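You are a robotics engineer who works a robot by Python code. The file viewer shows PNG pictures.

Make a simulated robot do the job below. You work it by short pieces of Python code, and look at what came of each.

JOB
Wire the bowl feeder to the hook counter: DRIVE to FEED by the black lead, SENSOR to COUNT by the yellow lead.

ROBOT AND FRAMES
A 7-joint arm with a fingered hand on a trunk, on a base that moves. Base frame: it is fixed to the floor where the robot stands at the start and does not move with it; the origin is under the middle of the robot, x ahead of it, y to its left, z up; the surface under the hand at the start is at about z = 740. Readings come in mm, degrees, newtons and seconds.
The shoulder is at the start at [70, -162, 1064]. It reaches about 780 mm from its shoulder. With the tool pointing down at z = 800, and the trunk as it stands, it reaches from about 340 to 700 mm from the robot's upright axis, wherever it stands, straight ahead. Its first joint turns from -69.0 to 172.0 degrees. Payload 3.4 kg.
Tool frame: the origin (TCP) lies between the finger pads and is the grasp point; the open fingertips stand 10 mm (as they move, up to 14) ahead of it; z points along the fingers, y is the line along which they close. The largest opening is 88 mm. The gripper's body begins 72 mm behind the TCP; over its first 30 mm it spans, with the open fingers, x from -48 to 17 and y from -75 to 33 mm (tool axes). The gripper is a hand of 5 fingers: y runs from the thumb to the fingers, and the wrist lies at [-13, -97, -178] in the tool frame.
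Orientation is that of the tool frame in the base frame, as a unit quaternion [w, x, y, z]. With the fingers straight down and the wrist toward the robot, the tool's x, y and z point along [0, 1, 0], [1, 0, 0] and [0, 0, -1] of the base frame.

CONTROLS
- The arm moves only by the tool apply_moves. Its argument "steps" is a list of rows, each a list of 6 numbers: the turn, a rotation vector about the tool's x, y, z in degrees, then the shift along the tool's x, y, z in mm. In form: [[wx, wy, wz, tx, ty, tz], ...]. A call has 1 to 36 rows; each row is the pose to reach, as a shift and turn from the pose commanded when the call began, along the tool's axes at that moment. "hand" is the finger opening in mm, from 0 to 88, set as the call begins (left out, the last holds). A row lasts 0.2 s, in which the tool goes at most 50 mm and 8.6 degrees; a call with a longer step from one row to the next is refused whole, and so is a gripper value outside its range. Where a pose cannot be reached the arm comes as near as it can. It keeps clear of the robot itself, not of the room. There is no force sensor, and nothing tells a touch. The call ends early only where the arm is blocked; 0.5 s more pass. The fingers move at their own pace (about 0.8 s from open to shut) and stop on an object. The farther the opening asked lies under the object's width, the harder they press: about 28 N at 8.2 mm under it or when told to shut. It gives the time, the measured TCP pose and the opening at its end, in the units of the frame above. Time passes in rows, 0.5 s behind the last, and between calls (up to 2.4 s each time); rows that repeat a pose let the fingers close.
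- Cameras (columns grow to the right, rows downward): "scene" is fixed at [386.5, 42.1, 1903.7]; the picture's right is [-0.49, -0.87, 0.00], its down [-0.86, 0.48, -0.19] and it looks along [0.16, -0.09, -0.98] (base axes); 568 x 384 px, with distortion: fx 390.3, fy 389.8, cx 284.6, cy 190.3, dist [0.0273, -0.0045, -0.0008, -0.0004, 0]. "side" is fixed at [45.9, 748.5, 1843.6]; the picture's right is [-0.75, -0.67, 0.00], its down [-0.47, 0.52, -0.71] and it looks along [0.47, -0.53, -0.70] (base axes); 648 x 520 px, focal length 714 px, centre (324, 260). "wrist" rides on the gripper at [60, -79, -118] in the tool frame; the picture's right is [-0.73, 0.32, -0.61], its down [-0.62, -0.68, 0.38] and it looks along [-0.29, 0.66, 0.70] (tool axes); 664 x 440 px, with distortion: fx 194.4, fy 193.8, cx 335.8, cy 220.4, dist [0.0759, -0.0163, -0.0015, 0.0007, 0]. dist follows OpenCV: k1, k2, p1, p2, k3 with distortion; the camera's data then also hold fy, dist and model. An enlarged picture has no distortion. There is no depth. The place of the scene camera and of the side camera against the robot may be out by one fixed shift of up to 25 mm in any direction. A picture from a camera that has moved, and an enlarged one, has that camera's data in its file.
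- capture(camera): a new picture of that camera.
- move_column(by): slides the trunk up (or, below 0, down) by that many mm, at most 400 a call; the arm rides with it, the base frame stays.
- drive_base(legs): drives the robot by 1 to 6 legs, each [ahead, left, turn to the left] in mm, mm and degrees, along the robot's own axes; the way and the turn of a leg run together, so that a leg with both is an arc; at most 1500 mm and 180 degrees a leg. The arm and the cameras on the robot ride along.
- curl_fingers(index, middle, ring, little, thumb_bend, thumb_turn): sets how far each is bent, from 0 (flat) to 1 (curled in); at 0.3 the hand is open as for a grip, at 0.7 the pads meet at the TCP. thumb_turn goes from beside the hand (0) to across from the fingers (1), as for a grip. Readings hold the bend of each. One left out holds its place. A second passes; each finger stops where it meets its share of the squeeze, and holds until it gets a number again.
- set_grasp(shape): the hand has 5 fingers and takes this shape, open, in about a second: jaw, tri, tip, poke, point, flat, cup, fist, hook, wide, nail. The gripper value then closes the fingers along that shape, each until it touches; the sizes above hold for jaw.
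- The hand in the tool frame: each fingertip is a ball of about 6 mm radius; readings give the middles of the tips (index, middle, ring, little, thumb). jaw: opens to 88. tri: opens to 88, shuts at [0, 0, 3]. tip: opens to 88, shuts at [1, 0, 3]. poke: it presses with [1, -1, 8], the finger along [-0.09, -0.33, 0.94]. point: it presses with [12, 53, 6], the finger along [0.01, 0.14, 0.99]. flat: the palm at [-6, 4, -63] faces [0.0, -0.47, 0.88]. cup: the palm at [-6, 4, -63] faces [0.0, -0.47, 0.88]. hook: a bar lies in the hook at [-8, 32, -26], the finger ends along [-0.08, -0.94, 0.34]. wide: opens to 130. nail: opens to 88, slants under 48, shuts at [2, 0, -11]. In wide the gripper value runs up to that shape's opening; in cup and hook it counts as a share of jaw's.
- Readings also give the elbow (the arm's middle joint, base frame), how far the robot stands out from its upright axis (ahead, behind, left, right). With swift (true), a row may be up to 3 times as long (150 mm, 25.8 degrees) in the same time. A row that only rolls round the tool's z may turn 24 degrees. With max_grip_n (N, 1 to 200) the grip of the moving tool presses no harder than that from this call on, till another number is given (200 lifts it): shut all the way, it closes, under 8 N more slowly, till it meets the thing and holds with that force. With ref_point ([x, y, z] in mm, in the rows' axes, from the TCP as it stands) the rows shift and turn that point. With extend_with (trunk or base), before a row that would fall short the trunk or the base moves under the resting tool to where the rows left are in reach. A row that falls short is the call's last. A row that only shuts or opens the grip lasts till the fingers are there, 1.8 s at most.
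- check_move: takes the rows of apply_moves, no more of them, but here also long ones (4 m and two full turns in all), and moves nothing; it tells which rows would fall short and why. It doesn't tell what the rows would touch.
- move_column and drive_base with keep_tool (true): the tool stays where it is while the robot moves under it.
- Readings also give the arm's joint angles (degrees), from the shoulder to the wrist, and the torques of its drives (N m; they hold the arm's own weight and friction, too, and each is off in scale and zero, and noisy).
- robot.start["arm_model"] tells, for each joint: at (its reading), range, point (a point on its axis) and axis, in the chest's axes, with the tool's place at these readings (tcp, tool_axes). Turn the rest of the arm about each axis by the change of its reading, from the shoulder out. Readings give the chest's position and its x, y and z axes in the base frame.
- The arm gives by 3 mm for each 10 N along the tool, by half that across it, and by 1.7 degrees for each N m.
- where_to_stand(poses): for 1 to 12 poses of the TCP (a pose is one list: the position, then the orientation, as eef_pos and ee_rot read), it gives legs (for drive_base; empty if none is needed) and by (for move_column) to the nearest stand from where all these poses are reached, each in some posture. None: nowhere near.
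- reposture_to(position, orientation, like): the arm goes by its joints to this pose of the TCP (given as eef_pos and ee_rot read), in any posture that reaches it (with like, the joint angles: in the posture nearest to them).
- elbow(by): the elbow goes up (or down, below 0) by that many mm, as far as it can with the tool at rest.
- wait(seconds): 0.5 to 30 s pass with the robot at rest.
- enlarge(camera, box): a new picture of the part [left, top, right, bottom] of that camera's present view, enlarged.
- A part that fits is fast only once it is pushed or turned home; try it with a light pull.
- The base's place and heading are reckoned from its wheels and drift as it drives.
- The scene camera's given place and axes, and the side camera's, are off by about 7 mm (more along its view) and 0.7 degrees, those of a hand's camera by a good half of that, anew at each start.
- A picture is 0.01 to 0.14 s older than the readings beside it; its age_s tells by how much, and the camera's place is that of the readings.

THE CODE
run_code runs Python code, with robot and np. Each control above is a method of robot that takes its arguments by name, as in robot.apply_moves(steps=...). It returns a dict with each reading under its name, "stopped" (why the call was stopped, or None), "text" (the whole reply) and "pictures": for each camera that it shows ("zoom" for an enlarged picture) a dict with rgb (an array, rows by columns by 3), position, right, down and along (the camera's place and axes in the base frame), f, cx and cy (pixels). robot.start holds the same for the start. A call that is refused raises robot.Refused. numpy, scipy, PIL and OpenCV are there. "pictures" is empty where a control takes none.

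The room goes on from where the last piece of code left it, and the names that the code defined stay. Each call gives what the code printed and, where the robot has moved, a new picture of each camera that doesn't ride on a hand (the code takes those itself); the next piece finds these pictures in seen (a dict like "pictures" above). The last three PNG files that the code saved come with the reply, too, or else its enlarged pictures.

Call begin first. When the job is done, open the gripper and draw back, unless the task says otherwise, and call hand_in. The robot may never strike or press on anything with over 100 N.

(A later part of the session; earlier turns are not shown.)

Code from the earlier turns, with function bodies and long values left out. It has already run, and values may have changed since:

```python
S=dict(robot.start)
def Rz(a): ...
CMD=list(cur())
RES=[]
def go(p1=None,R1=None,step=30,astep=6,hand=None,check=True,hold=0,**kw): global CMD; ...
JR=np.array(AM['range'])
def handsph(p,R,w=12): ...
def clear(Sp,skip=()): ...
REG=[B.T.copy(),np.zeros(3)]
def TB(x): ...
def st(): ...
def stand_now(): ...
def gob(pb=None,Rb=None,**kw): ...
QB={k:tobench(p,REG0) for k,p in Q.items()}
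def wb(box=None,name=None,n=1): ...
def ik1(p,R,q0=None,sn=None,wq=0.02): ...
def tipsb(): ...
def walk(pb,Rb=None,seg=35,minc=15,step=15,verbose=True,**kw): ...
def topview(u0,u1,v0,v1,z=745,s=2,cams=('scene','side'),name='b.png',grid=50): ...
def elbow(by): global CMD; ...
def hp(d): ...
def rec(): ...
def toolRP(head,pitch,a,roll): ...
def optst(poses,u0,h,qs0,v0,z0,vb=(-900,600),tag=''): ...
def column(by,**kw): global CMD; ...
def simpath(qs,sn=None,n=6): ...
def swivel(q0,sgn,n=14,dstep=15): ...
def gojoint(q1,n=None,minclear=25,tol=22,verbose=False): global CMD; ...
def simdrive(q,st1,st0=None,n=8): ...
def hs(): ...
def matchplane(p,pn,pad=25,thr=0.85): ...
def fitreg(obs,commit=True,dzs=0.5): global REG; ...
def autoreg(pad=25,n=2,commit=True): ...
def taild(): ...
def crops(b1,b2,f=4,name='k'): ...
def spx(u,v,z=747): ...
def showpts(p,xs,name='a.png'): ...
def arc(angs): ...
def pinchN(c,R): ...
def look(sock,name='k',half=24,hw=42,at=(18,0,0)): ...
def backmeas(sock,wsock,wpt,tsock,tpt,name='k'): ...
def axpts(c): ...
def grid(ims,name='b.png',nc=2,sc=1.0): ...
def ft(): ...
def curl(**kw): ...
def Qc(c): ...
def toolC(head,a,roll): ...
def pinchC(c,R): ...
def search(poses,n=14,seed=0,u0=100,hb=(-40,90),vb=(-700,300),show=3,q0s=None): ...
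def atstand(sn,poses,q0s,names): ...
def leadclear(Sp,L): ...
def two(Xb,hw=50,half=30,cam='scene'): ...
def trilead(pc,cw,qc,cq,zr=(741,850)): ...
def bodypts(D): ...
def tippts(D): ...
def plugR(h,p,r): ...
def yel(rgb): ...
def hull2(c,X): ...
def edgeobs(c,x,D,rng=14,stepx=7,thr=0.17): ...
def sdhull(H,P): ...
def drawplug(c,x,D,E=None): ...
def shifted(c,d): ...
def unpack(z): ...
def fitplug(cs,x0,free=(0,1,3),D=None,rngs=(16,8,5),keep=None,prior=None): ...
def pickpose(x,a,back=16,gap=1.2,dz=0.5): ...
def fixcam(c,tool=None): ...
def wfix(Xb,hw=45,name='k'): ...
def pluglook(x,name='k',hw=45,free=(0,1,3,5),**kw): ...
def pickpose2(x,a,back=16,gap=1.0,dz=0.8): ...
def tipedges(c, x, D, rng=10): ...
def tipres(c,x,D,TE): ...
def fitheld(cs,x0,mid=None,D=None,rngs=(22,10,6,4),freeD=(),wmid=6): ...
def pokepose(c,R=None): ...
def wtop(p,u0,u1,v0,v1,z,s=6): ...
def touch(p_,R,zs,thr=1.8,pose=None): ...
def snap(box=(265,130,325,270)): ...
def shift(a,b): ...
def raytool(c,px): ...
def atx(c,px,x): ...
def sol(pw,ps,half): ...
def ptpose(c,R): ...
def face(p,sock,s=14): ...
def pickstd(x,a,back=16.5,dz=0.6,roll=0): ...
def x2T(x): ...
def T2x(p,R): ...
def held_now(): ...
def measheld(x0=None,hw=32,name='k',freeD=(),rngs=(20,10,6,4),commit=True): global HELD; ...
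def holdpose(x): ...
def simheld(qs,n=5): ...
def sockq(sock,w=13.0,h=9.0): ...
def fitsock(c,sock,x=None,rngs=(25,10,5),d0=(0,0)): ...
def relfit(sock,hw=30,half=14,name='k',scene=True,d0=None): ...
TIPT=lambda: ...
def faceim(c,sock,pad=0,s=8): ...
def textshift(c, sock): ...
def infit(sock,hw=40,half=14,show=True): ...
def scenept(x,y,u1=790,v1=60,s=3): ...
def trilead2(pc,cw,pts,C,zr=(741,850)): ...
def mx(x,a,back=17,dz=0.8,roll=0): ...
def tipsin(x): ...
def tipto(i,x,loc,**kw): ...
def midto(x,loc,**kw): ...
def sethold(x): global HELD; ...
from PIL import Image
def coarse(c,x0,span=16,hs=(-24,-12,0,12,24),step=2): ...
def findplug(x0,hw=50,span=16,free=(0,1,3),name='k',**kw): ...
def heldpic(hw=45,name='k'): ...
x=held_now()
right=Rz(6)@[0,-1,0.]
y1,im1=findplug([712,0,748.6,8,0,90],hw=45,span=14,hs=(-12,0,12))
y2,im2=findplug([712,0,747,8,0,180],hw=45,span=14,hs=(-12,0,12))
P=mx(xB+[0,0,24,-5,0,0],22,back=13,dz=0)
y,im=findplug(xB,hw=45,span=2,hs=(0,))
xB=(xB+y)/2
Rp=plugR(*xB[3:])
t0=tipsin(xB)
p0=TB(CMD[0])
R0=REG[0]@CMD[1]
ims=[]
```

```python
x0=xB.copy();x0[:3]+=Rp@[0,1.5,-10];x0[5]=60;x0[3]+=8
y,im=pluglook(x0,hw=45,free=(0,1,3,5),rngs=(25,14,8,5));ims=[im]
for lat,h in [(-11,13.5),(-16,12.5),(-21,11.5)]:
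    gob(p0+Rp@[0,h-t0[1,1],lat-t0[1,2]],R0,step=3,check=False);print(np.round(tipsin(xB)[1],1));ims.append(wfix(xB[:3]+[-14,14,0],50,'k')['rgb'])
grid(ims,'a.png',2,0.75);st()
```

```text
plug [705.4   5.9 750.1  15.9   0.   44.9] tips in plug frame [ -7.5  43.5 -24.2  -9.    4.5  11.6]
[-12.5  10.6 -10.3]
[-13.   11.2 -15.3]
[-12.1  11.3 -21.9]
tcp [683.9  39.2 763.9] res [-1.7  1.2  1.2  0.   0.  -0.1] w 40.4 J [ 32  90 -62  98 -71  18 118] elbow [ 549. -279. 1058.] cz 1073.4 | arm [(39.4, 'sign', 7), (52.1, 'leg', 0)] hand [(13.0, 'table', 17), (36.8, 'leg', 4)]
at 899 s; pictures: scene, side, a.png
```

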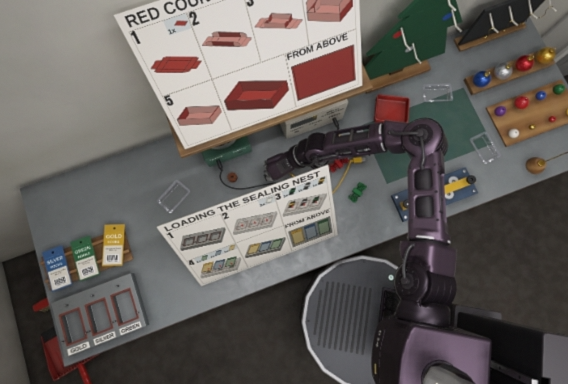

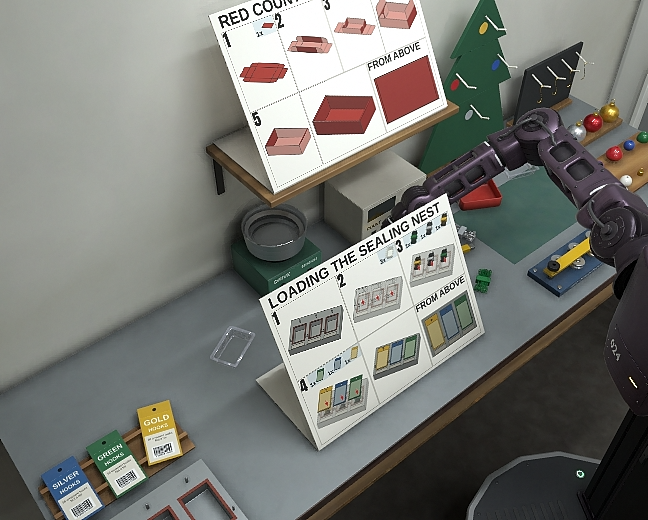

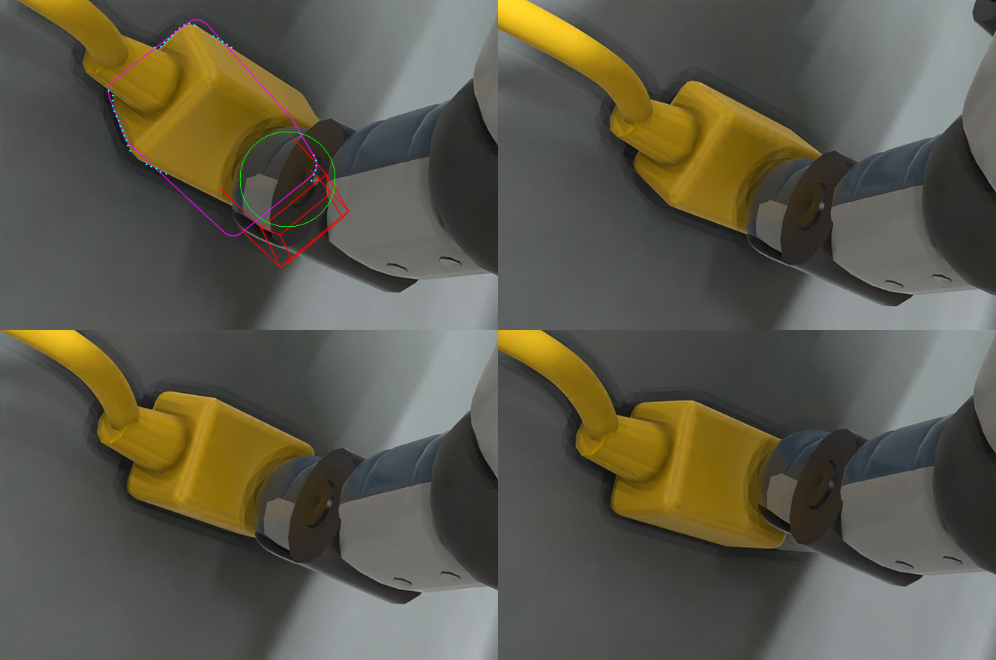

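```python
ims=[]
gob(TB(CMD[0])+Rp@[0,-1,-2],R0,step=2,hold=1,check=False);ims.append(wfix(xB[:3]+[-14,14,0],50,'k')['rgb'])
gob(TB(CMD[0])+[0,0,5],R0,step=1.5,hold=1,check=False);ims.append(wfix(xB[:3]+[-14,14,0],50,'k')['rgb'])
gob(TB(CMD[0])+[0,0,14]+Rp@[0,0,16],R0,step=5,hold=1,check=False);ims.append(wfix(xB[:3]+[-14,14,0],50,'k')['rgb'])
wb(None,'w',1);grid(ims+[QB['w']['rgb']],'a.png',2,0.8);st()
```

```text
tcp [689.9  24.4 781.9] res [-0.5 -0.6  1.2  0.1  0.1 -0.2] w 39.7 J [ 33  93 -62 100 -64  19 112] elbow [ 545. -288. 1076.] cz 1074.6 | arm [(40.4, 'sign', 6), (58.7, 'shelf', 9)] hand [(32.7, 'table', 17), (47.2, 'leg', 4)]
at 902 s; pictures: scene, side, a.png
```

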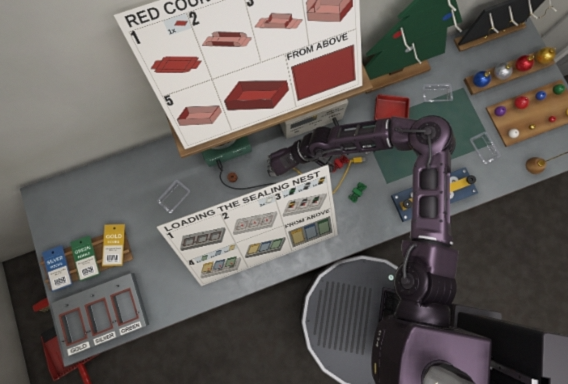

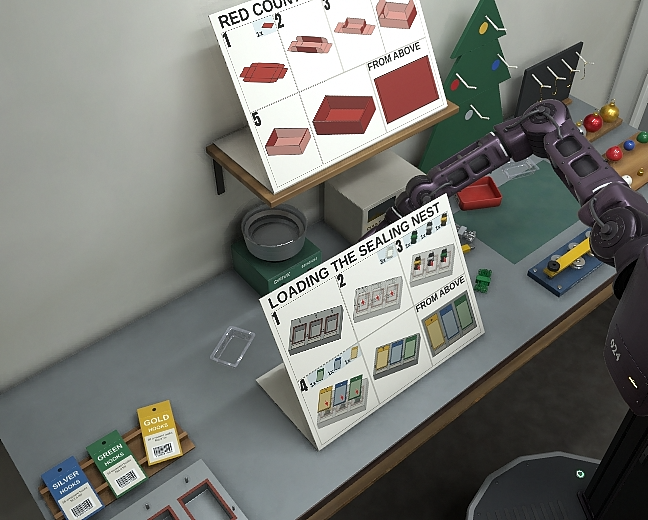

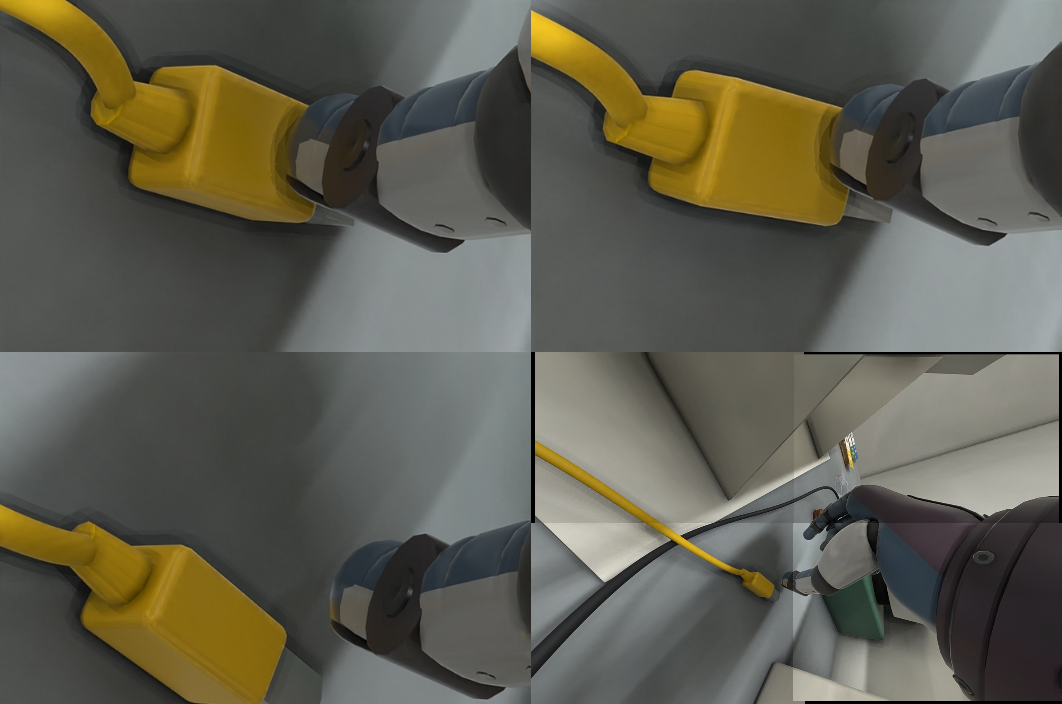

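```python
sn=stand_now()
qs=[np.array(q,float) for q in ([77,53,-82,96,-142,61,-67],[80,70,-90,100,40,-55,115],[84,80,-95,104,55,-30,-140],[72,62,-115,82,-28,-11,-58],[75,70,-95,95,-20,-40,-100])]
def px(x,a,back=16.8,dz=0.8,roll=0): return pickstd(np.array(x,float),a,back,dz,roll)
Ps=px([765,114.4,781.7,0],33,dz=0,roll=90);print('SENSOR',clear(handsph(*Ps,12))[:4]);search([Ps],n=5,show=2,u0=93,q0s=qs)
for (u,v,h,r) in [(738,70,55,15),(738,70,68,15),(738,70,68,0),(738,40,60,15)]:
    P=px([u,v,749,h],33,roll=r);print((u,v,h,r),clear(handsph(*P,24))[:3])
    search([P],n=5,show=2,u0=93,q0s=qs)
```

```text
SENSOR [(4.9, 'table', 5), (12.2, 'feeder', 17), (14.2, 'counter', 27), (20.3, 'bowl', 17)]
  cost 75.6 [  93. -270.   61.  982.]
       [  77   63  -90   83   53  -35 -136] el [ 574. -274.  945.] [(13.9, 'counter', 2), (25.4, 'leg', 5)]
  cost 75.7 [  93. -217.   54.  990.]
       [  70   61  -82   86   52  -36 -141] el [ 568. -274.  936.] [(13.9, 'counter', 2), (25.4, 'leg', 5)]
(738, 70, 55, 15) [(-2.0, 'table', 0), (15.1, 'leg', 26), (35.3, 'feeder', 0)]
  cost 332.8 [  93. -255.   67.  934.]
       [ 91  72 -95  92  54 -79 143] el [ 578. -255.  934.] [(1.2, 'leg', 5), (18.7, 'sign', 8)]
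  cost 832.4 [  93.   -9.   80. 1217.]
       [  48   86 -134   82  -11  -30 -127] el [ 568.   -6. 1174.] [(-18.5, 'sign', 8), (4.7, 'leg', 5)]
(738, 70, 68, 15) [(-2.0, 'table', 0), (27.8, 'counter', 10), (30.9, 'feeder', 0)]
  cost 63.0 [  93. -279.   68.  943.]
       [ 81  73 -85  89  53 -71 129] el [ 577. -277.  929.] [(21.2, 'leg', 5), (31.0, 'sign', 7)]
  cost 64.9 [  93. -277.   66.  939.]
       [  85   71  -88   89 -126   71  -51] el [ 577. -277.  929.] [(21.2, 'leg', 5), (31.1, 'sign', 7)]
(738, 70, 68, 0) [(-1.5, 'leg', 26), (1.4, 'table', 17), (30.8, 'feeder', 0)]
  cost 491.5 [  93. -272.   67.  918.]
       [ 89  72 -94  96  40 -78 133] el [ 578. -272.  914.] [(-14.9, 'leg', 5), (14.4, 'sign', 5)]
  cost 1190.0 [ 93. 299.  51. 922.]
       [  58  129  -94   95  -64   11 -140] el [ 365.  -27. 1014.] [(-35.3, 'sign', 7), (-17.5, 'leg', 5)]
(738, 40, 60, 15) [(-2.0, 'table', 0), (14.5, 'counter', 4), (32.7, 'leg', 26)]
  cost 100.8 [  93. -293.   68.  970.]
       [ 82  73 -91  91  50 -73 141] el [ 577. -291.  954.] [(21.7, 'leg', 5), (22.8, 'sign', 5)]
  cost 102.2 [  93. -292.   67.  959.]
       [  89   72  -98   91 -128   73  -39] el [ 578. -292.  954.] [(21.7, 'leg', 5), (22.8, 'sign', 5)]
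at 902 s; pictures: none, as the robot has not moved
```

```python
print(np.round(JR))
xA=np.array([624,-224,747,-100,0,180.])
poses={'Apick':mx(xA,5,back=13),'Adrag':mx([590,-400,860,-95],5,back=13),'Adrop':mx([585,-500,747.7,-90],5,back=13),'Bpick':px([600,-270,749.4,75],33),
 'T1':px([640,-220,830,45],33,roll=50),'T2':px([690,-120,830,25],33,roll=80),'T3':px([715,-10,800,15],33,roll=90),'T4':px([735,80,790,5],33,roll=90),'pre':px([745,114.4,781.7,0],33,dz=0,roll=90),'SENSOR':Ps}
for cz in (1073,980):
    s4=[*sn[:3],cz];q=np.array([80,100,-100,120,-150,50,-30.]);print('cz',cz)
    for k,P in poses.items():
        q,t=ik1(*P,q0=q,sn=s4,wq=0.03);print(' ',k,t[:170])
```

```text
[[ -66.  170.]
 [ -23.  147.]
 [-147.  147.]
 [   2.  144.]
 [-164.  164.]
 [ -81.   81.]
 [-172.  172.]]
cz 1073
  Apick q [  83  117 -123  129 -158   68  -74] err 0.3 elbow [ 450. -394. 1073.] wrist [ 523. -190.  925.] arm [(39.3, 'sign', 2), (79.9, 'straightener', 0)] hand [(-0.1, 'table'
  Adrag q [  41  147 -108  123 -164   17  -69] err 5.5 elbow [ 345. -385. 1251.] wrist [ 497. -371. 1037.] arm [(154.3, 'straightener', 0), (200.9, 'shelf', 2)] hand [(102.1, 'st
  Adrop q [  75  146 -131   95 -150    2 -111] err 0.3 elbow [ 307. -447. 1119.] wrist [ 480. -484.  925.] arm [(43.6, 'straightener', 0), (92.4, 'table', 0)] hand [(0.5, 'table'
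  Bpick q [  87  147 -130  116 -164   12  -69] err 5.7 elbow [ 301. -452. 1067.] wrist [ 483. -363.  900.] arm [(27.3, 'straightener', 0), (72.1, 'table', 0)] hand [(2.7, 'table'
  T1 q [  66  134 -104  110  -64   34  -94] err 0.0 elbow [ 381. -422. 1147.] wrist [ 581. -335. 1002.] arm [(78.2, 'shelf', 2), (108.9, 'sign2', 2)] hand [(65.3, 'silver', 5)
  T2 q [  79  121 -110  102  -43   34  -79] err 0.0 elbow [ 437. -402. 1091.] wrist [ 630. -281.  959.] arm [(70.3, 'tree', 2), (77.1, 'counter', 2)] hand [(50.6, 'red', 5), (
  T3 q [  85  104 -122  102  -32   11  -72] err 0.3 elbow [ 503. -344. 1064.] wrist [ 632. -178.  907.] arm [(33.0, 'counter', 2), (76.1, 'red', 0)] hand [(24.1, 'table', 5), 
  T4 q [  62   88  -98  101   17  -11 -108] err 1.0 elbow [ 549. -270. 1051.] wrist [627. -72. 896.] arm [(30.2, 'leg', 0), (30.5, 'sign', 7)] hand [(13.8, 'table', 5), (26.0,
  pre q [  -1   66  -13   97   46  -33 -155] err 2.3 elbow [ 521. -263.  942.] wrist [627. -29. 888.] arm [(14.4, 'leg', 5), (24.3, 'sign', 8)] hand [(5.0, 'table', 5), (26.8, 
  SENSOR q [   4   67  -17   93   49  -31 -158] err 0.7 elbow [ 526. -255.  945.] wrist [643. -27. 888.] arm [(13.1, 'counter', 2), (26.2, 'leg', 5)] hand [(5.1, 'table', 5), (34.
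cz 980
  Apick q [  54  125  -88  137 -142   64  -74] err 0.3 elbow [ 434. -387. 1073.] wrist [ 523. -190.  924.] arm [(39.3, 'sign', 2), (79.4, 'straightener', 0)] hand [(-0.3, 'table'
  Adrag q [  92  147  -75  115 -107   81 -150] err 33.3 elbow [ 307. -451.  980.] wrist [ 543. -359. 1051.] arm [(132.1, 'straightener', 15), (158.8, 'shelf', 2)] hand [(97.7, 't
  Adrop q [  28  134 -131  102  -85  -33 -145] err 0.0 elbow [ 416. -358. 1147.] wrist [ 479. -484.  925.] arm [(43.1, 'straightener', 0), (92.3, 'table', 0)] hand [(0.5, 'table'
  Bpick q [  24  133 -117  127  -67  -46 -134] err 0.9 elbow [ 430. -343. 1152.] wrist [ 467. -361.  892.] arm [(17.7, 'straightener', 0), (67.6, 'table', 0)] hand [(3.0, 'table'
  T1 q [ 85 141 -86 112 -74  67 -83] err 0.2 elbow [ 342. -443. 1003.] wrist [ 582. -335. 1002.] arm [(78.0, 'shelf', 2), (108.7, 'sign2', 2)] hand [(65.3, 'silver', 5), (71.6
  T2 q [ 89 128 -94 106 -60  55 -57] err 0.0 elbow [ 408. -420.  980.] wrist [ 630. -281.  959.] arm [(70.3, 'tree', 2), (77.1, 'counter', 2)] hand [(50.6, 'red', 5), (56.2, '
  T3 q [  84  112 -102  110  -68   26  -33] err 0.3 elbow [ 475. -373.  984.] wrist [ 632. -178.  907.] arm [(33.0, 'counter', 2), (76.1, 'red', 0)] hand [(24.1, 'table', 5), 
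  T4 q [ 119   98 -133  110 -116   30   23] err 0.7 elbow [ 528. -309.  953.] wrist [626. -72. 896.] arm [(29.7, 'leg', 0), (31.9, 'counter', 2)] hand [(14.0, 'table', 5), (25
  pre q [  63   88  -81  106 -130   29   45] err 2.2 elbow [ 550. -267.  966.] wrist [627. -29. 888.] arm [(14.1, 'leg', 5), (27.5, 'sign', 8)] hand [(5.1, 'table', 5), (26.7, 
  SENSOR q [  23   84  -37  102 -124   32   34] err 0.5 elbow [ 550. -265.  947.] wrist [643. -27. 888.] arm [(13.5, 'counter', 2), (25.7, 'leg', 5)] hand [(5.2, 'table', 5), (34.
at 902 s; pictures: none, as the robot has not moved
```

```python
go(hand=24,hold=1,check=False)
P=mx([712,-30,815,5],22,back=13,dz=0);walk(*P,step=10,minc=15)
P=mx([700,-130,850,-15],22,back=13,dz=0);q,t=ik1(*P,q0=np.array([60,115,-95,115,-100,20,130.]),wq=.05);print(t);simpath([q],n=12)
P2=mx([640,-300,880,-50],15,back=13,dz=0);q2,t=ik1(*P2,q0=q,wq=.05);print(t);simpath([q,q2],n=12)
```

```text
tcp [697.8 -31.1 817.7] res [-0.4  0.1 -0.2  0.1  0.   0.1] w 22.6 J [ 34 105 -67 105 -55  14 111] elbow [ 521. -319. 1127.] cz 1074.6 | arm [(43.0, 'shelf', 5), (47.6, 'sign', 5)] hand [(45.9, 'counter', 11), (69.2, 'table', 17)]
q [ 67 120 -92 116 -97  21 158] err 0.0 elbow [ 446. -391. 1127.] wrist [ 607. -215. 1018.] arm [(60.8, 'shelf', 5), (76.2, 'sign2', 5)] hand [(84.6, 'sign', 21), (89.7, 'shelf', 24)]
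[ 66 120 -91 115 -96  20 157] (38.0, 'shelf', 30) [ 687. -126.  853.]
q [ 36 144 -98 123 -66  -8 158] err 0.3 elbow [ 373. -367. 1261.] wrist [ 529. -332. 1053.] arm [(131.4, 'shelf', 0), (157.9, 'sign2', 0)] hand [(114.3, 'tray', 0), (117.7, 'shelf', 13)]
[ 66 120 -91 115 -96  20 157] (38.0, 'shelf', 30) [ 687. -126.  853.]
[ 35 143 -97 123 -65  -7 158] (60.8, 'shelf', 30) [ 632. -290.  883.]
at 906 s; pictures: scene, side
```

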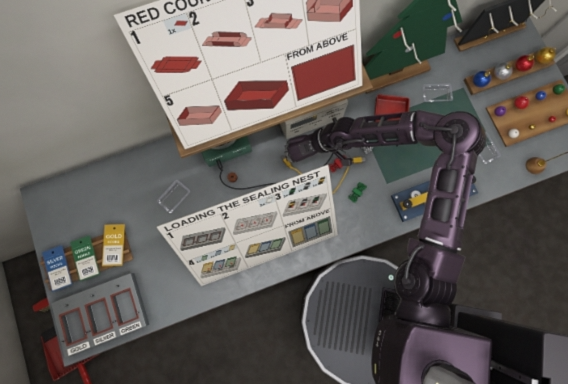

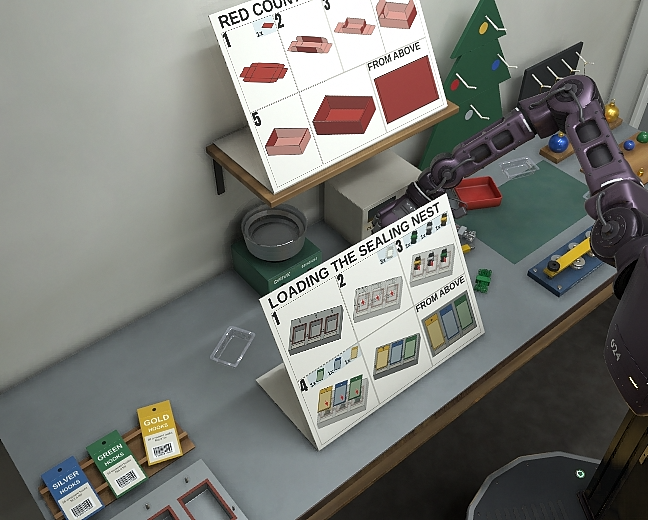

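```python
gojoint(q)
q2,t=ik1(*mx([680,-290,860,-30],15,back=13,dz=0),q0=np.array([65,135,-100,118,-80,10,150.]),wq=.08);print(t);simpath([q2],n=10);gojoint(q2)
column(150,keep_tool=True)
topview(520,800,-330,230,750,2.0,['scene'])
```

```text
tcp [ 690.5 -127.1  849.8] res  w 22.6 J [ 63 121 -89 116 -96  20 159] elbow [ 450. -389. 1130.] cz 1070.8 | arm [(58.9, 'shelf', 5), (74.4, 'sign2', 5)] hand [(58.8, 'counter', 8), (85.7, 'sign', 21)]
q [ 71 139 -99 107 -56  27 121] err 0.1 elbow [ 357. -433. 1136.] wrist [ 587. -358. 1033.] arm [(112.3, 'shelf', 0), (130.0, 'tree', 0)] hand [(85.5, 'tray', 17), (89.1, 'tree', 11)]
[ 71 138 -98 106 -55  27 120] (56.8, 'counter', 8) [ 669. -283.  863.]
tcp [ 672.5 -283.9  860.8] res  w 22.6 J [ 72 139 -99 107 -57  28 121] elbow [ 360. -436. 1135.] cz 1073.5 | arm [(112.0, 'shelf', 0), (126.9, 'tree', 0)] hand [(83.6, 'counter', 5), (84.3, 'tray', 17)]
tcp [ 671.  -285.1  860.3] res  w 22.6 J [  96  131 -131   94  -58   17  107] elbow [ 389. -430. 1187.] cz 1225.7 | arm [(113.3, 'shelf', 0), (127.5, 'tree', 0)] hand [(83.8, 'tray', 17), (84.1, 'counter', 5)]
at 914 s; pictures: scene, side, b.png
```

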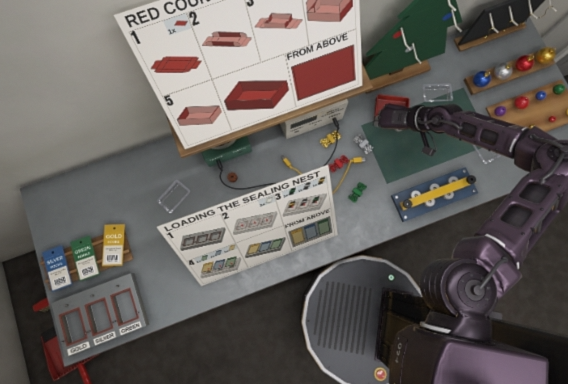

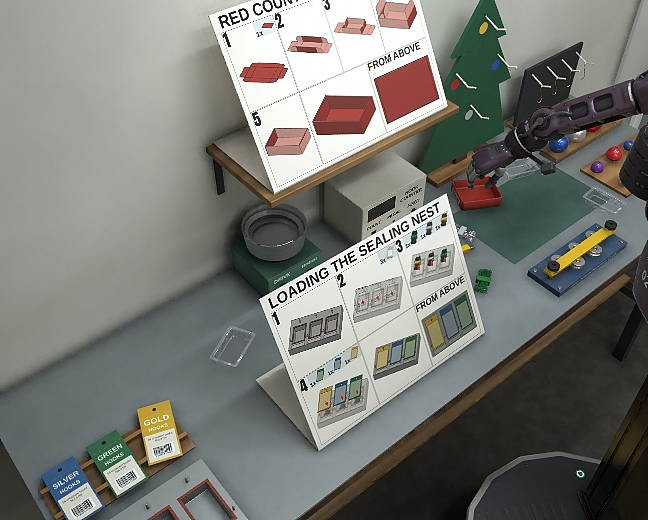

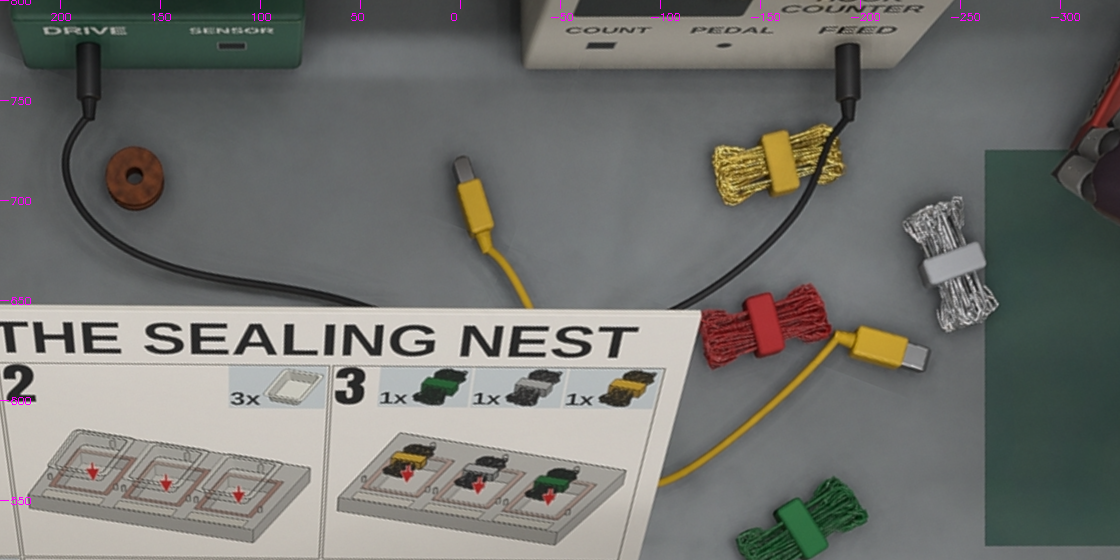

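```python
xA=np.array([622,-224,747,-103,0,180.])
P=mx(xA+[0,-10,70,0,0,0],0,back=13);q,t=ik1(*P,q0=np.array([90,115,-135,105,10,-20,110.]),wq=.05);print(t);simpath([q],n=12)
print(ik1(*mx(xA,0,back=13),q0=q)[1])
```

```text
q [  68  101 -133  117    5  -58  143] err 0.0 elbow [ 509. -337. 1223.] wrist [ 519. -209.  994.] arm [(48.3, 'sign', 2), (126.3, 'straightener', 0)] hand [(63.9, 'silver', 0), (69.7, 'table', 17)]
[  67  100 -133  116    4  -57  142] (48.3, 'sign', 27) [ 625. -222.  821.]
q [  26   84 -102  104    1  -57  158] err 0.0 elbow [ 539. -281. 1172.] wrist [ 519. -199.  924.] arm [(43.9, 'sign', 2), (73.6, 'straightener', 0)] hand [(-0.3, 'table', 17), (2.0, 'silver', 0)]
at 914 s; pictures: none, as the robot has not moved
```

```python
gojoint(q)
walk(*mx(xA+[0,0,30,0,0,0],0,back=13),step=10)
y1,im1=findplug(xA,hw=45,span=10,hs=(-10,0,10));y2,im2=findplug(xA+[0,0,1.6,0,0,-90],hw=45,span=10,hs=(-10,0,10));wb(None,'w',1);grid([im1,im2,QB['w']['rgb']],'a.png',2,0.9)
```

```text
tcp [ 629.3 -221.4  822.3] res  w 22.6 J [  75  100 -141  116    4  -58  144] elbow [ 513. -338. 1225.] cz 1236.9 | arm [(49.6, 'sign', 2), (128.2, 'straightener', 0)] hand [(65.5, 'silver', 0), (70.9, 'table', 17)]
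tcp [ 625.1 -211.5  779.5] res [ 0.3  0.2 -1.3 -0.2  0.   0.1] w 22.6 J [  69   87 -145  110    2  -59  159] elbow [ 547. -283. 1200.] cz 1233.9 | arm [(38.8, 'sign', 2), (94.9, 'straightener', 0)] hand [(25.0, 'silver', 0), (29.3, 'table', 17)]
score 0.72 plug [ 624.4 -221.3  747.  -105.4    0.   180. ] tips [ -9.8 -15.8 -29.2  -8.9  21.1 -29.5]
score 0.78 plug [ 623.1 -219.6  748.6 -106.6    0.    90. ] tips [ -8.9  27.6 -17.2  -7.3  27.9  19.6]
at 920 s; pictures: scene, side, a.png
```

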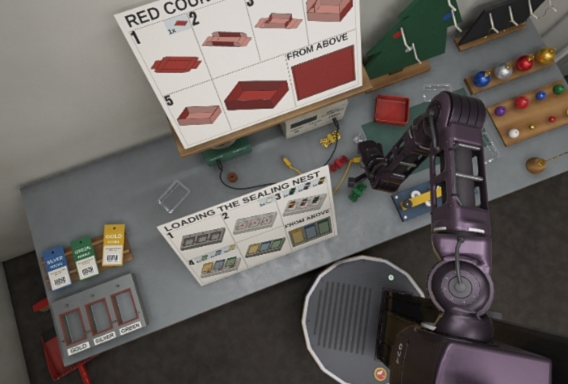

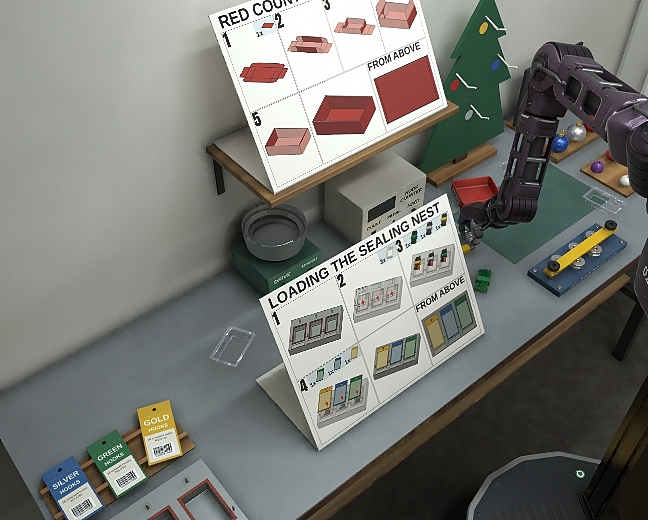

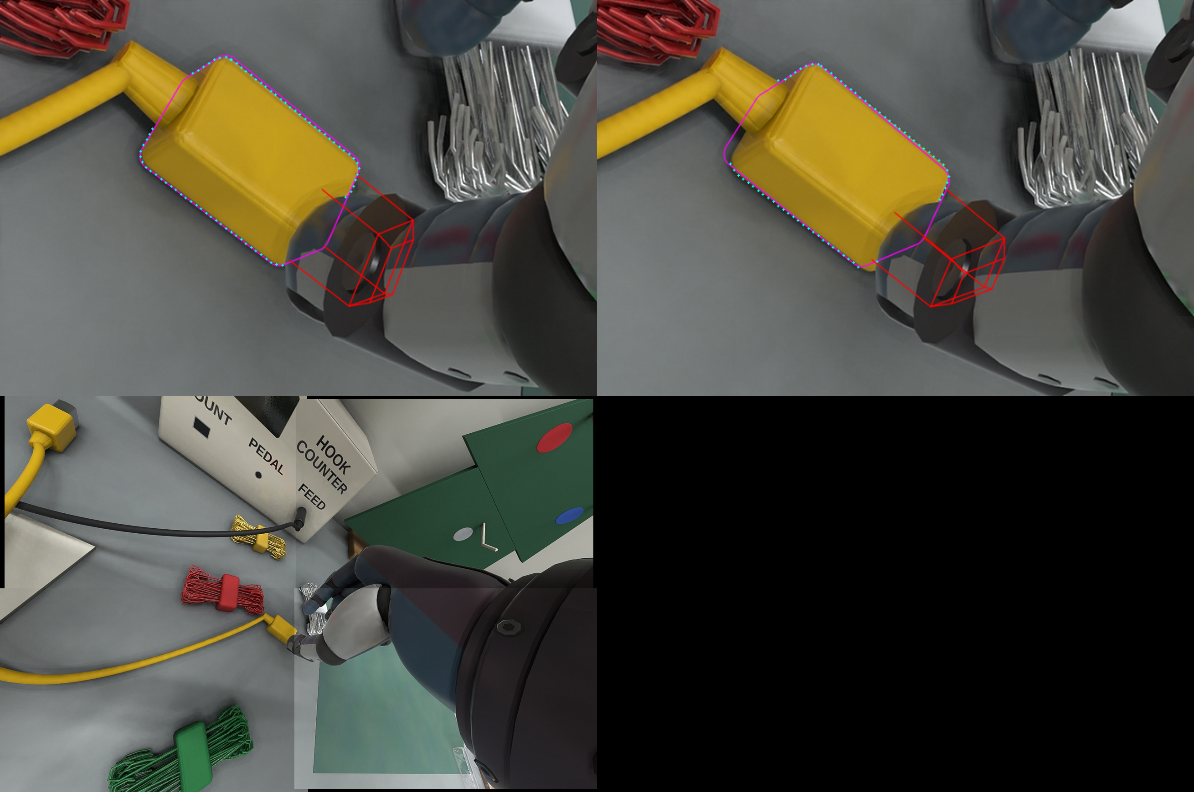

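```python
xA=y1.copy();P=mx(xA+[0,0,30,0,0,0],0,back=13);gob(TB(CMD[0]),P[1],step=5)
midto(xA,[-14,0,-16],step=6,hold=1);y,im=findplug(xA,hw=45,span=2,hs=(0,));xA=(xA+y)/2
midto(xA,[-14,0,-8],step=5);midto(xA,[-14,0,-1.6],step=4,hold=1);print(np.round(tipsin(xA),1),np.round(RES[-1][:3],1))
go(hand=0,max_grip_n=15,hold=6,check=False);print(np.round(tipsin(xA),1));sethold(xA)
ims=[heldpic()];gob(TB(CMD[0])+[-2,-4,16],REG[0]@CMD[1],step=5);ims.append(heldpic());st();grid(ims,'a.png',1)
```

```text
score 0.61 plug [ 626.1 -219.   747.  -106.4    0.   180. ] tips [ -9.4 -18.9 -16.2  -9.2  18.  -16.5]
[[-14.4 -18.8  -1.2]
 [-14.5  18.1  -1.5]] [-0.2 -1.4  0.8]
[[-16.5 -10.8  -2. ]
 [-16.   12.5  -1.5]]
tcp [ 627.  -211.1  767.1] res [-1.7 -2.   0.4 -0.3  0.   0.4] w 8.7 J [  49   86 -125  107    4  -59  159] elbow [ 547. -278. 1188.] cz 1231.6 | arm [(38.0, 'sign', 2), (89.1, 'straightener', 0)] hand [(14.0, 'silver', 0), (17.3, 'table', 17)]
at 927 s; pictures: scene, side, a.png
```

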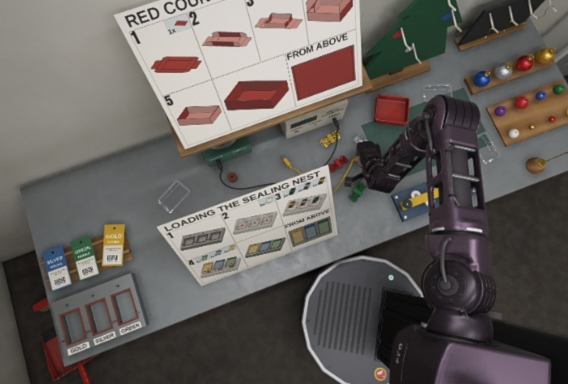

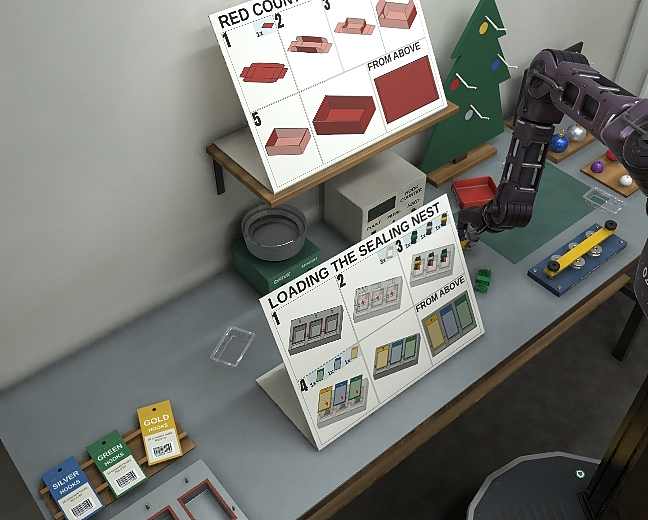

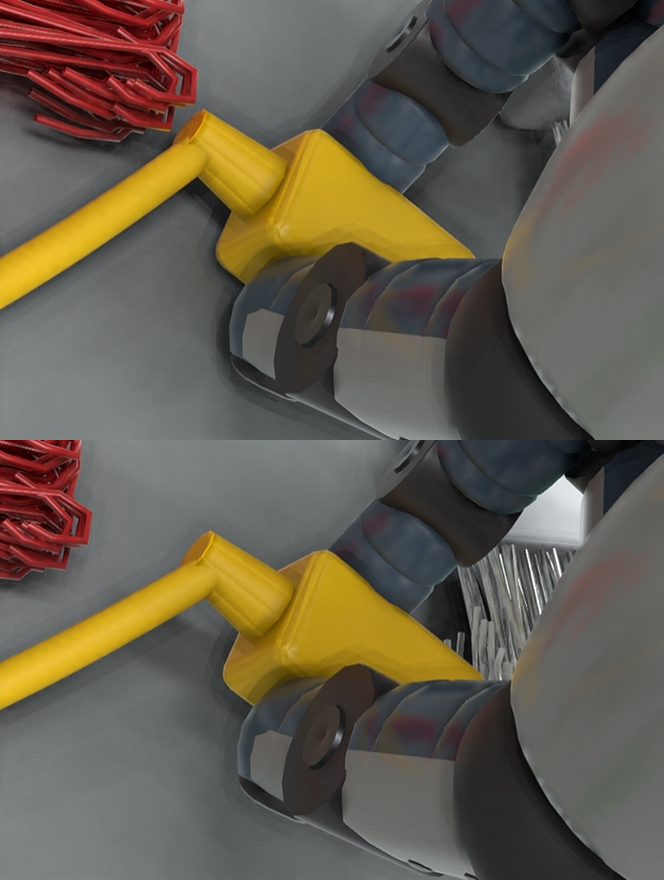

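```python
R0=REG[0]@CMD[1]
walk([622,-250,830],R0,step=10);walk([610,-300,860],R0,step=10)
topview(480,800,-430,130,750,2.0,['scene']);wb(None,'w',1);grid([QB['w']['rgb']],'a.png',1)
```

```text
tcp [ 620.5 -251.4  830.6] res [-1.7 -1.2  0.6  0.1 -0.1  0.1] w 8.7 J [  50  101 -122  117    1  -56  152] elbow [ 516. -334. 1247.] cz 1236.0 | arm [(75.9, 'sign', 2), (129.4, 'straightener', 0)] hand [(74.6, 'silver', 0), (80.2, 'table', 17)]
tcp [ 611.  -300.4  860.2] res [ 0.9 -0.5  0.2 -0.  -0.   0.1] w 8.7 J [  45  110 -123  119   -6  -50  155] elbow [ 490. -358. 1285.] cz 1237.5 | arm [(128.4, 'sign', 2), (152.7, 'shelf', 0)] hand [(103.2, 'tray', 0), (109.8, 'table', 17)]
at 932 s; pictures: scene, side, b.png, a.png
```

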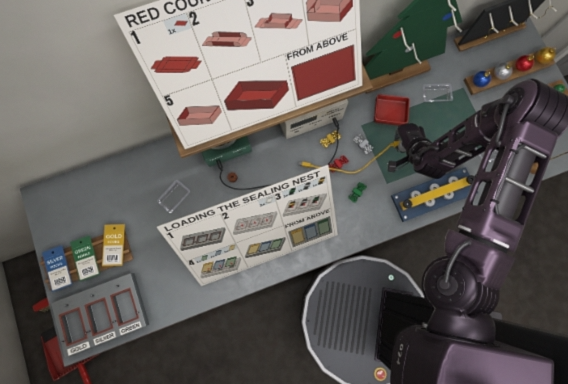

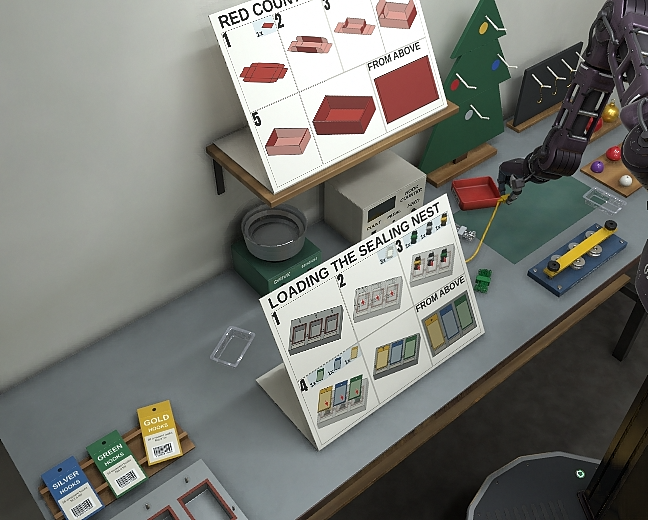

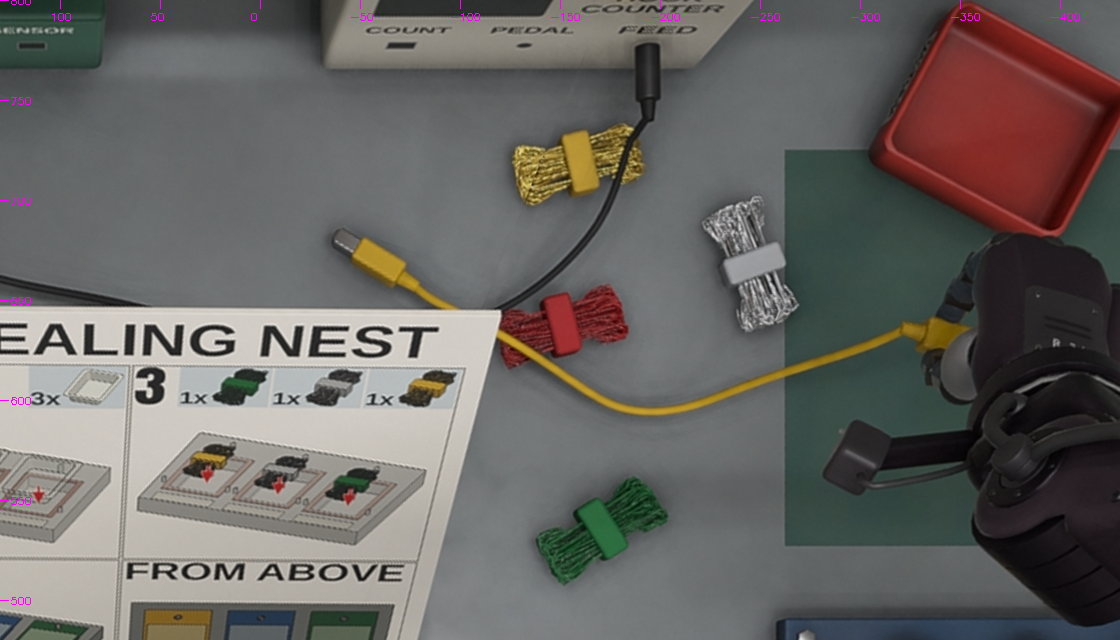

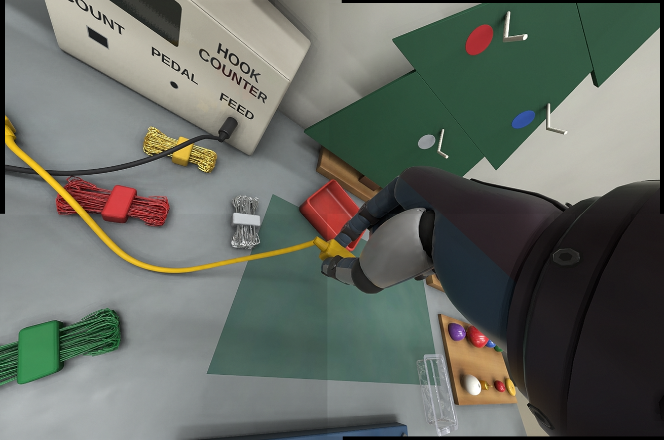

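```python
print(ik1(np.array([585,-320,930.]),R0)[1])
walk([590,-310,925],R0,step=10);im1=topview(480,760,-430,70,750,2.0,['scene']);a_=np.array(Image.open('b.png'))
walk([580,-345,940],R0,step=8);topview(480,760,-430,70,750,2.0,['scene']);b_=np.array(Image.open('b.png'));grid([a_,b_],'b.png',1)
```

```text
q [  39  125 -116  129   -7  -45  151] err 0.0 elbow [ 440. -373. 1353.] wrist [ 480. -303. 1103.] arm [(165.8, 'sign', 2), (166.9, 'shelf', 0)] hand [(138.0, 'shelf', 4), (146.6, 'straightener', 17)]
tcp [ 588.1 -311.6  924.8] res [-2.1 -1.3 -0.2 -0.  -0.   0.1] w 8.7 J [  41  124 -116  130   -4  -48  149] elbow [ 446. -377. 1346.] cz 1237.5 | arm [(156.2, 'sign', 2), (161.3, 'shelf', 0)] hand [(132.8, 'shelf', 4), (144.6, 'straightener', 17)]
tcp [ 580.9 -344.3  939.8] res [ 1.   0.6 -0.2 -0.  -0.   0.1] w 8.7 J [  42  131 -119  129  -10  -41  150] elbow [ 418. -387. 1363.] cz 1237.5 | arm [(183.2, 'shelf', 2), (192.5, 'sign', 2)] hand [(153.2, 'straightener', 17), (153.9, 'shelf', 4)]
at 938 s; pictures: scene, side, b.png
```

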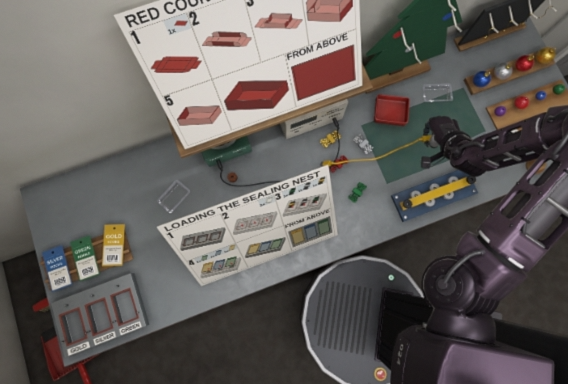

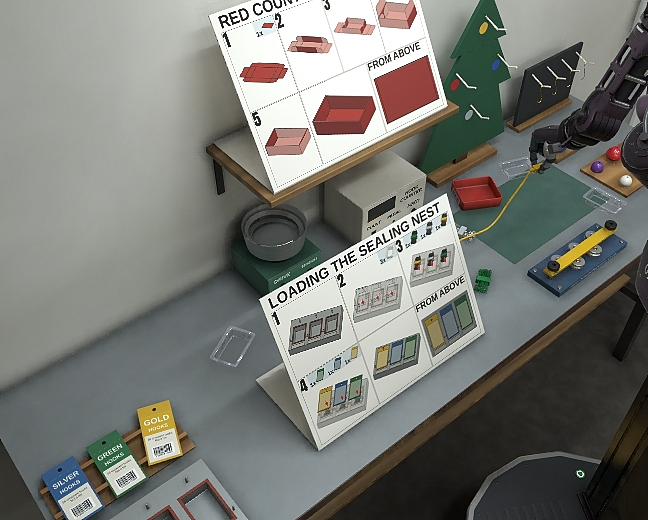

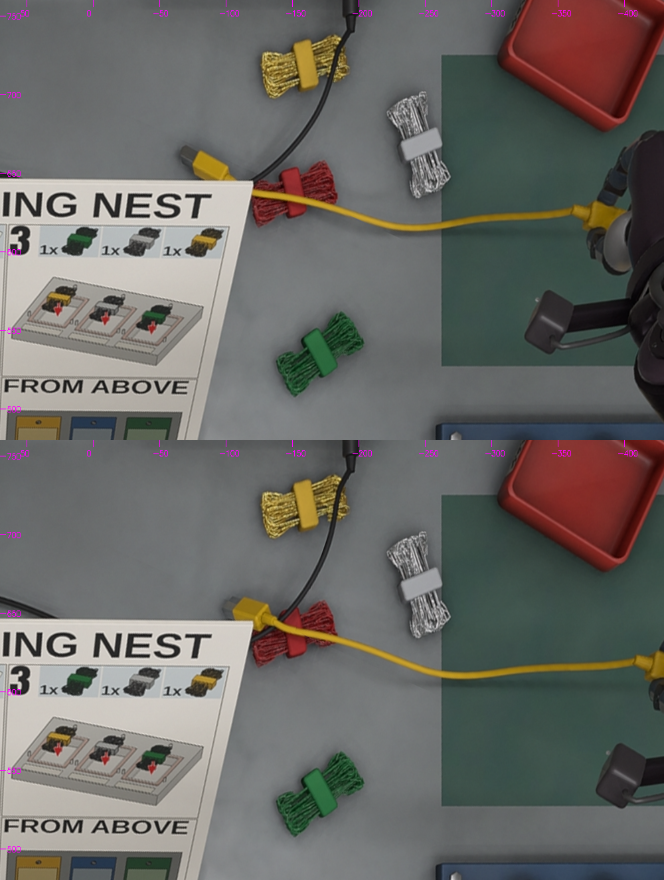

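```python
a_=wfix([645,-110,785],40,'k')['rgb']
print(ik1(np.array([590,-325,995.]),R0)[1])
walk([588,-328,990],R0,step=8)
b_=wfix([640,-130,800],50,'k')['rgb'];topview(480,760,-430,70,750,2.0,['scene']);grid([a_,b_,np.array(Image.open('b.png'))],'b.png',2)
```

```text
q [  23  136 -104  133   -8  -36  158] err 0.1 elbow [ 424. -338. 1421.] wrist [ 485. -308. 1168.] arm [(168.9, 'shelf', 0), (184.5, 'sign2', 2)] hand [(124.5, 'shelf', 4), (149.2, 'sign2', 4)]
tcp [ 587.5 -328.1  990.1] res [-0.5 -0.   0.1  0.1  0.  -0.5] w 8.6 J [  32  138 -106  134   -2  -37  148] elbow [ 405. -362. 1410.] cz 1234.5 | arm [(173.5, 'shelf', 0), (188.2, 'sign2', 2)] hand [(130.2, 'shelf', 4), (155.2, 'sign2', 4)]
at 940 s; pictures: scene, side, b.png
```

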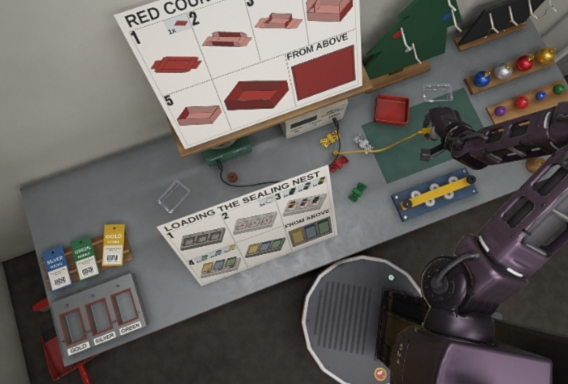

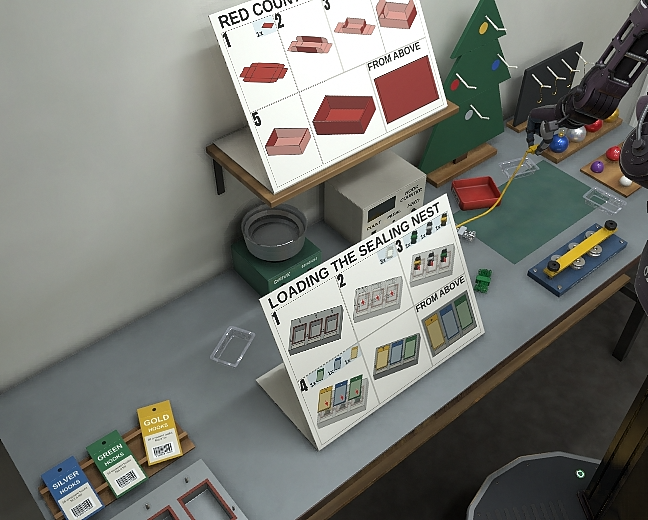

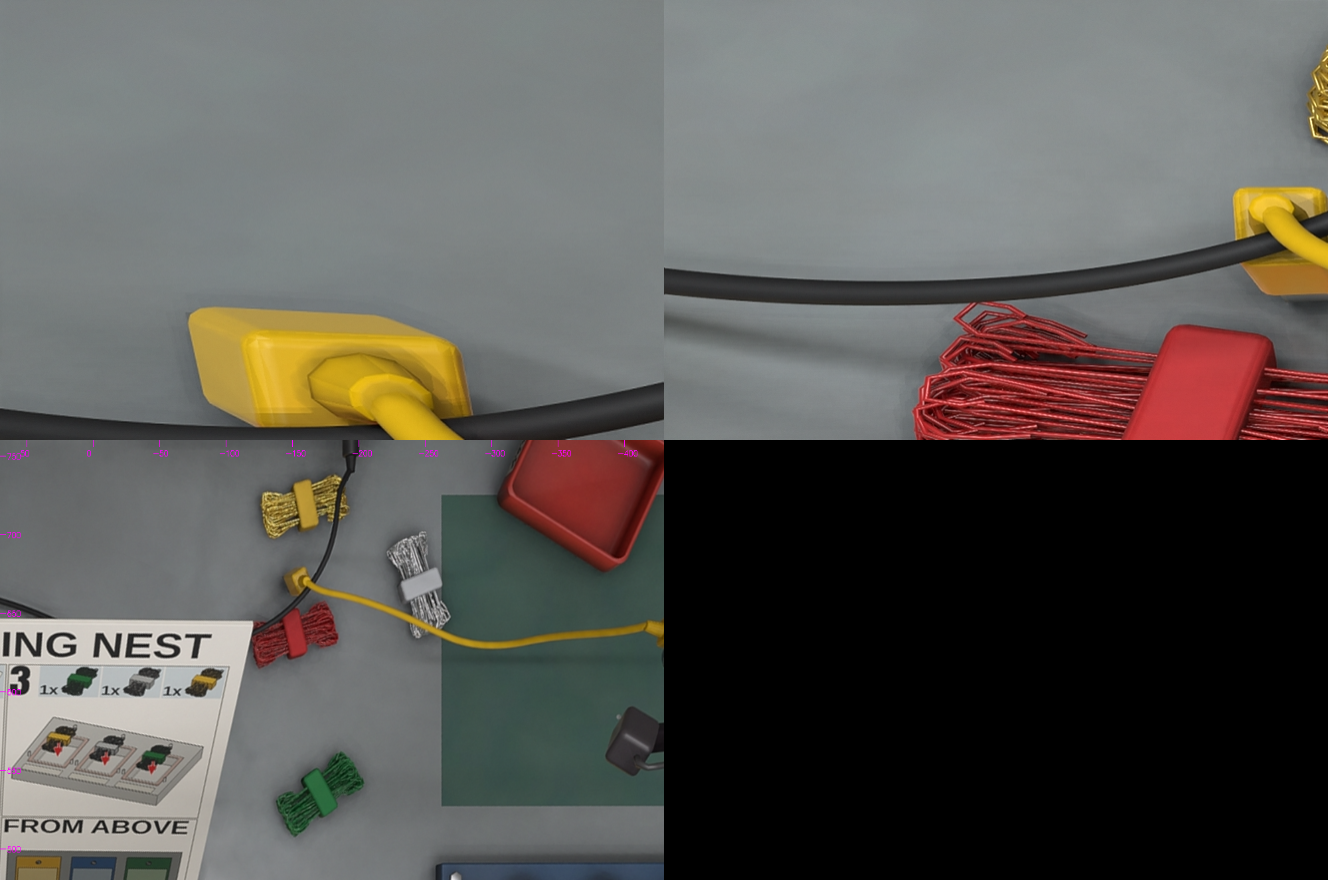

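```python
walk([600,-270,990],R0,step=10)
column(60)
walk([605,-235,1050],R0,step=10)
column(85)
topview(480,760,-430,70,750,2.0,['scene']);b_=wfix([640,-170,830],60,'k')['rgb'];grid([b_,np.array(Image.open('b.png'))],'b.png',2)
```

```text
tcp [ 600.4 -270.4  990.3] res [ 0.3 -0.5  0.3  0.1  0.   0. ] w 8.6 J [ 24 133 -93 139   9 -45 147] elbow [ 441. -338. 1406.] cz 1233.1 | arm [(141.5, 'shelf', 0), (147.4, 'sign', 2)] hand [(85.4, 'shelf', 4), (106.5, 'sign2', 4)]
tcp [ 601.  -270.1 1048.9] res [ 0.3 -0.5  0.3  0.1  0.   0. ] w 8.6 J [ 24 133 -92 139   9 -45 147] elbow [ 442. -337. 1467.] cz 1293.6 | arm [(162.7, 'shelf', 0), (173.2, 'sign2', 0)] hand [(86.1, 'shelf', 2), (106.6, 'sign2', 2)]
tcp [ 605.4 -235.  1049.4] res [ 0.4 -0.  -0.6  0.1  0.   0. ] w 8.6 J [ 20 130 -83 141  17 -50 145] elbow [ 459. -324. 1461.] cz 1293.6 | arm [(156.4, 'shelf', 0), (162.5, 'sign2', 0)] hand [(71.0, 'shelf', 2), (84.5, 'sign2', 2)]
tcp [ 604.5 -235.3 1133.9] res [ 0.4 -0.  -0.6  0.1  0.   0. ] w 8.6 J [ 20 130 -83 141  18 -51 145] elbow [ 461. -323. 1545.] cz 1378.2 | arm [(204.0, 'sign2', 0), (209.7, 'shelf', 0)] hand [(105.4, 'shelf', 0), (114.3, 'sign2', 0)]
at 951 s; pictures: scene, side, b.png
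```

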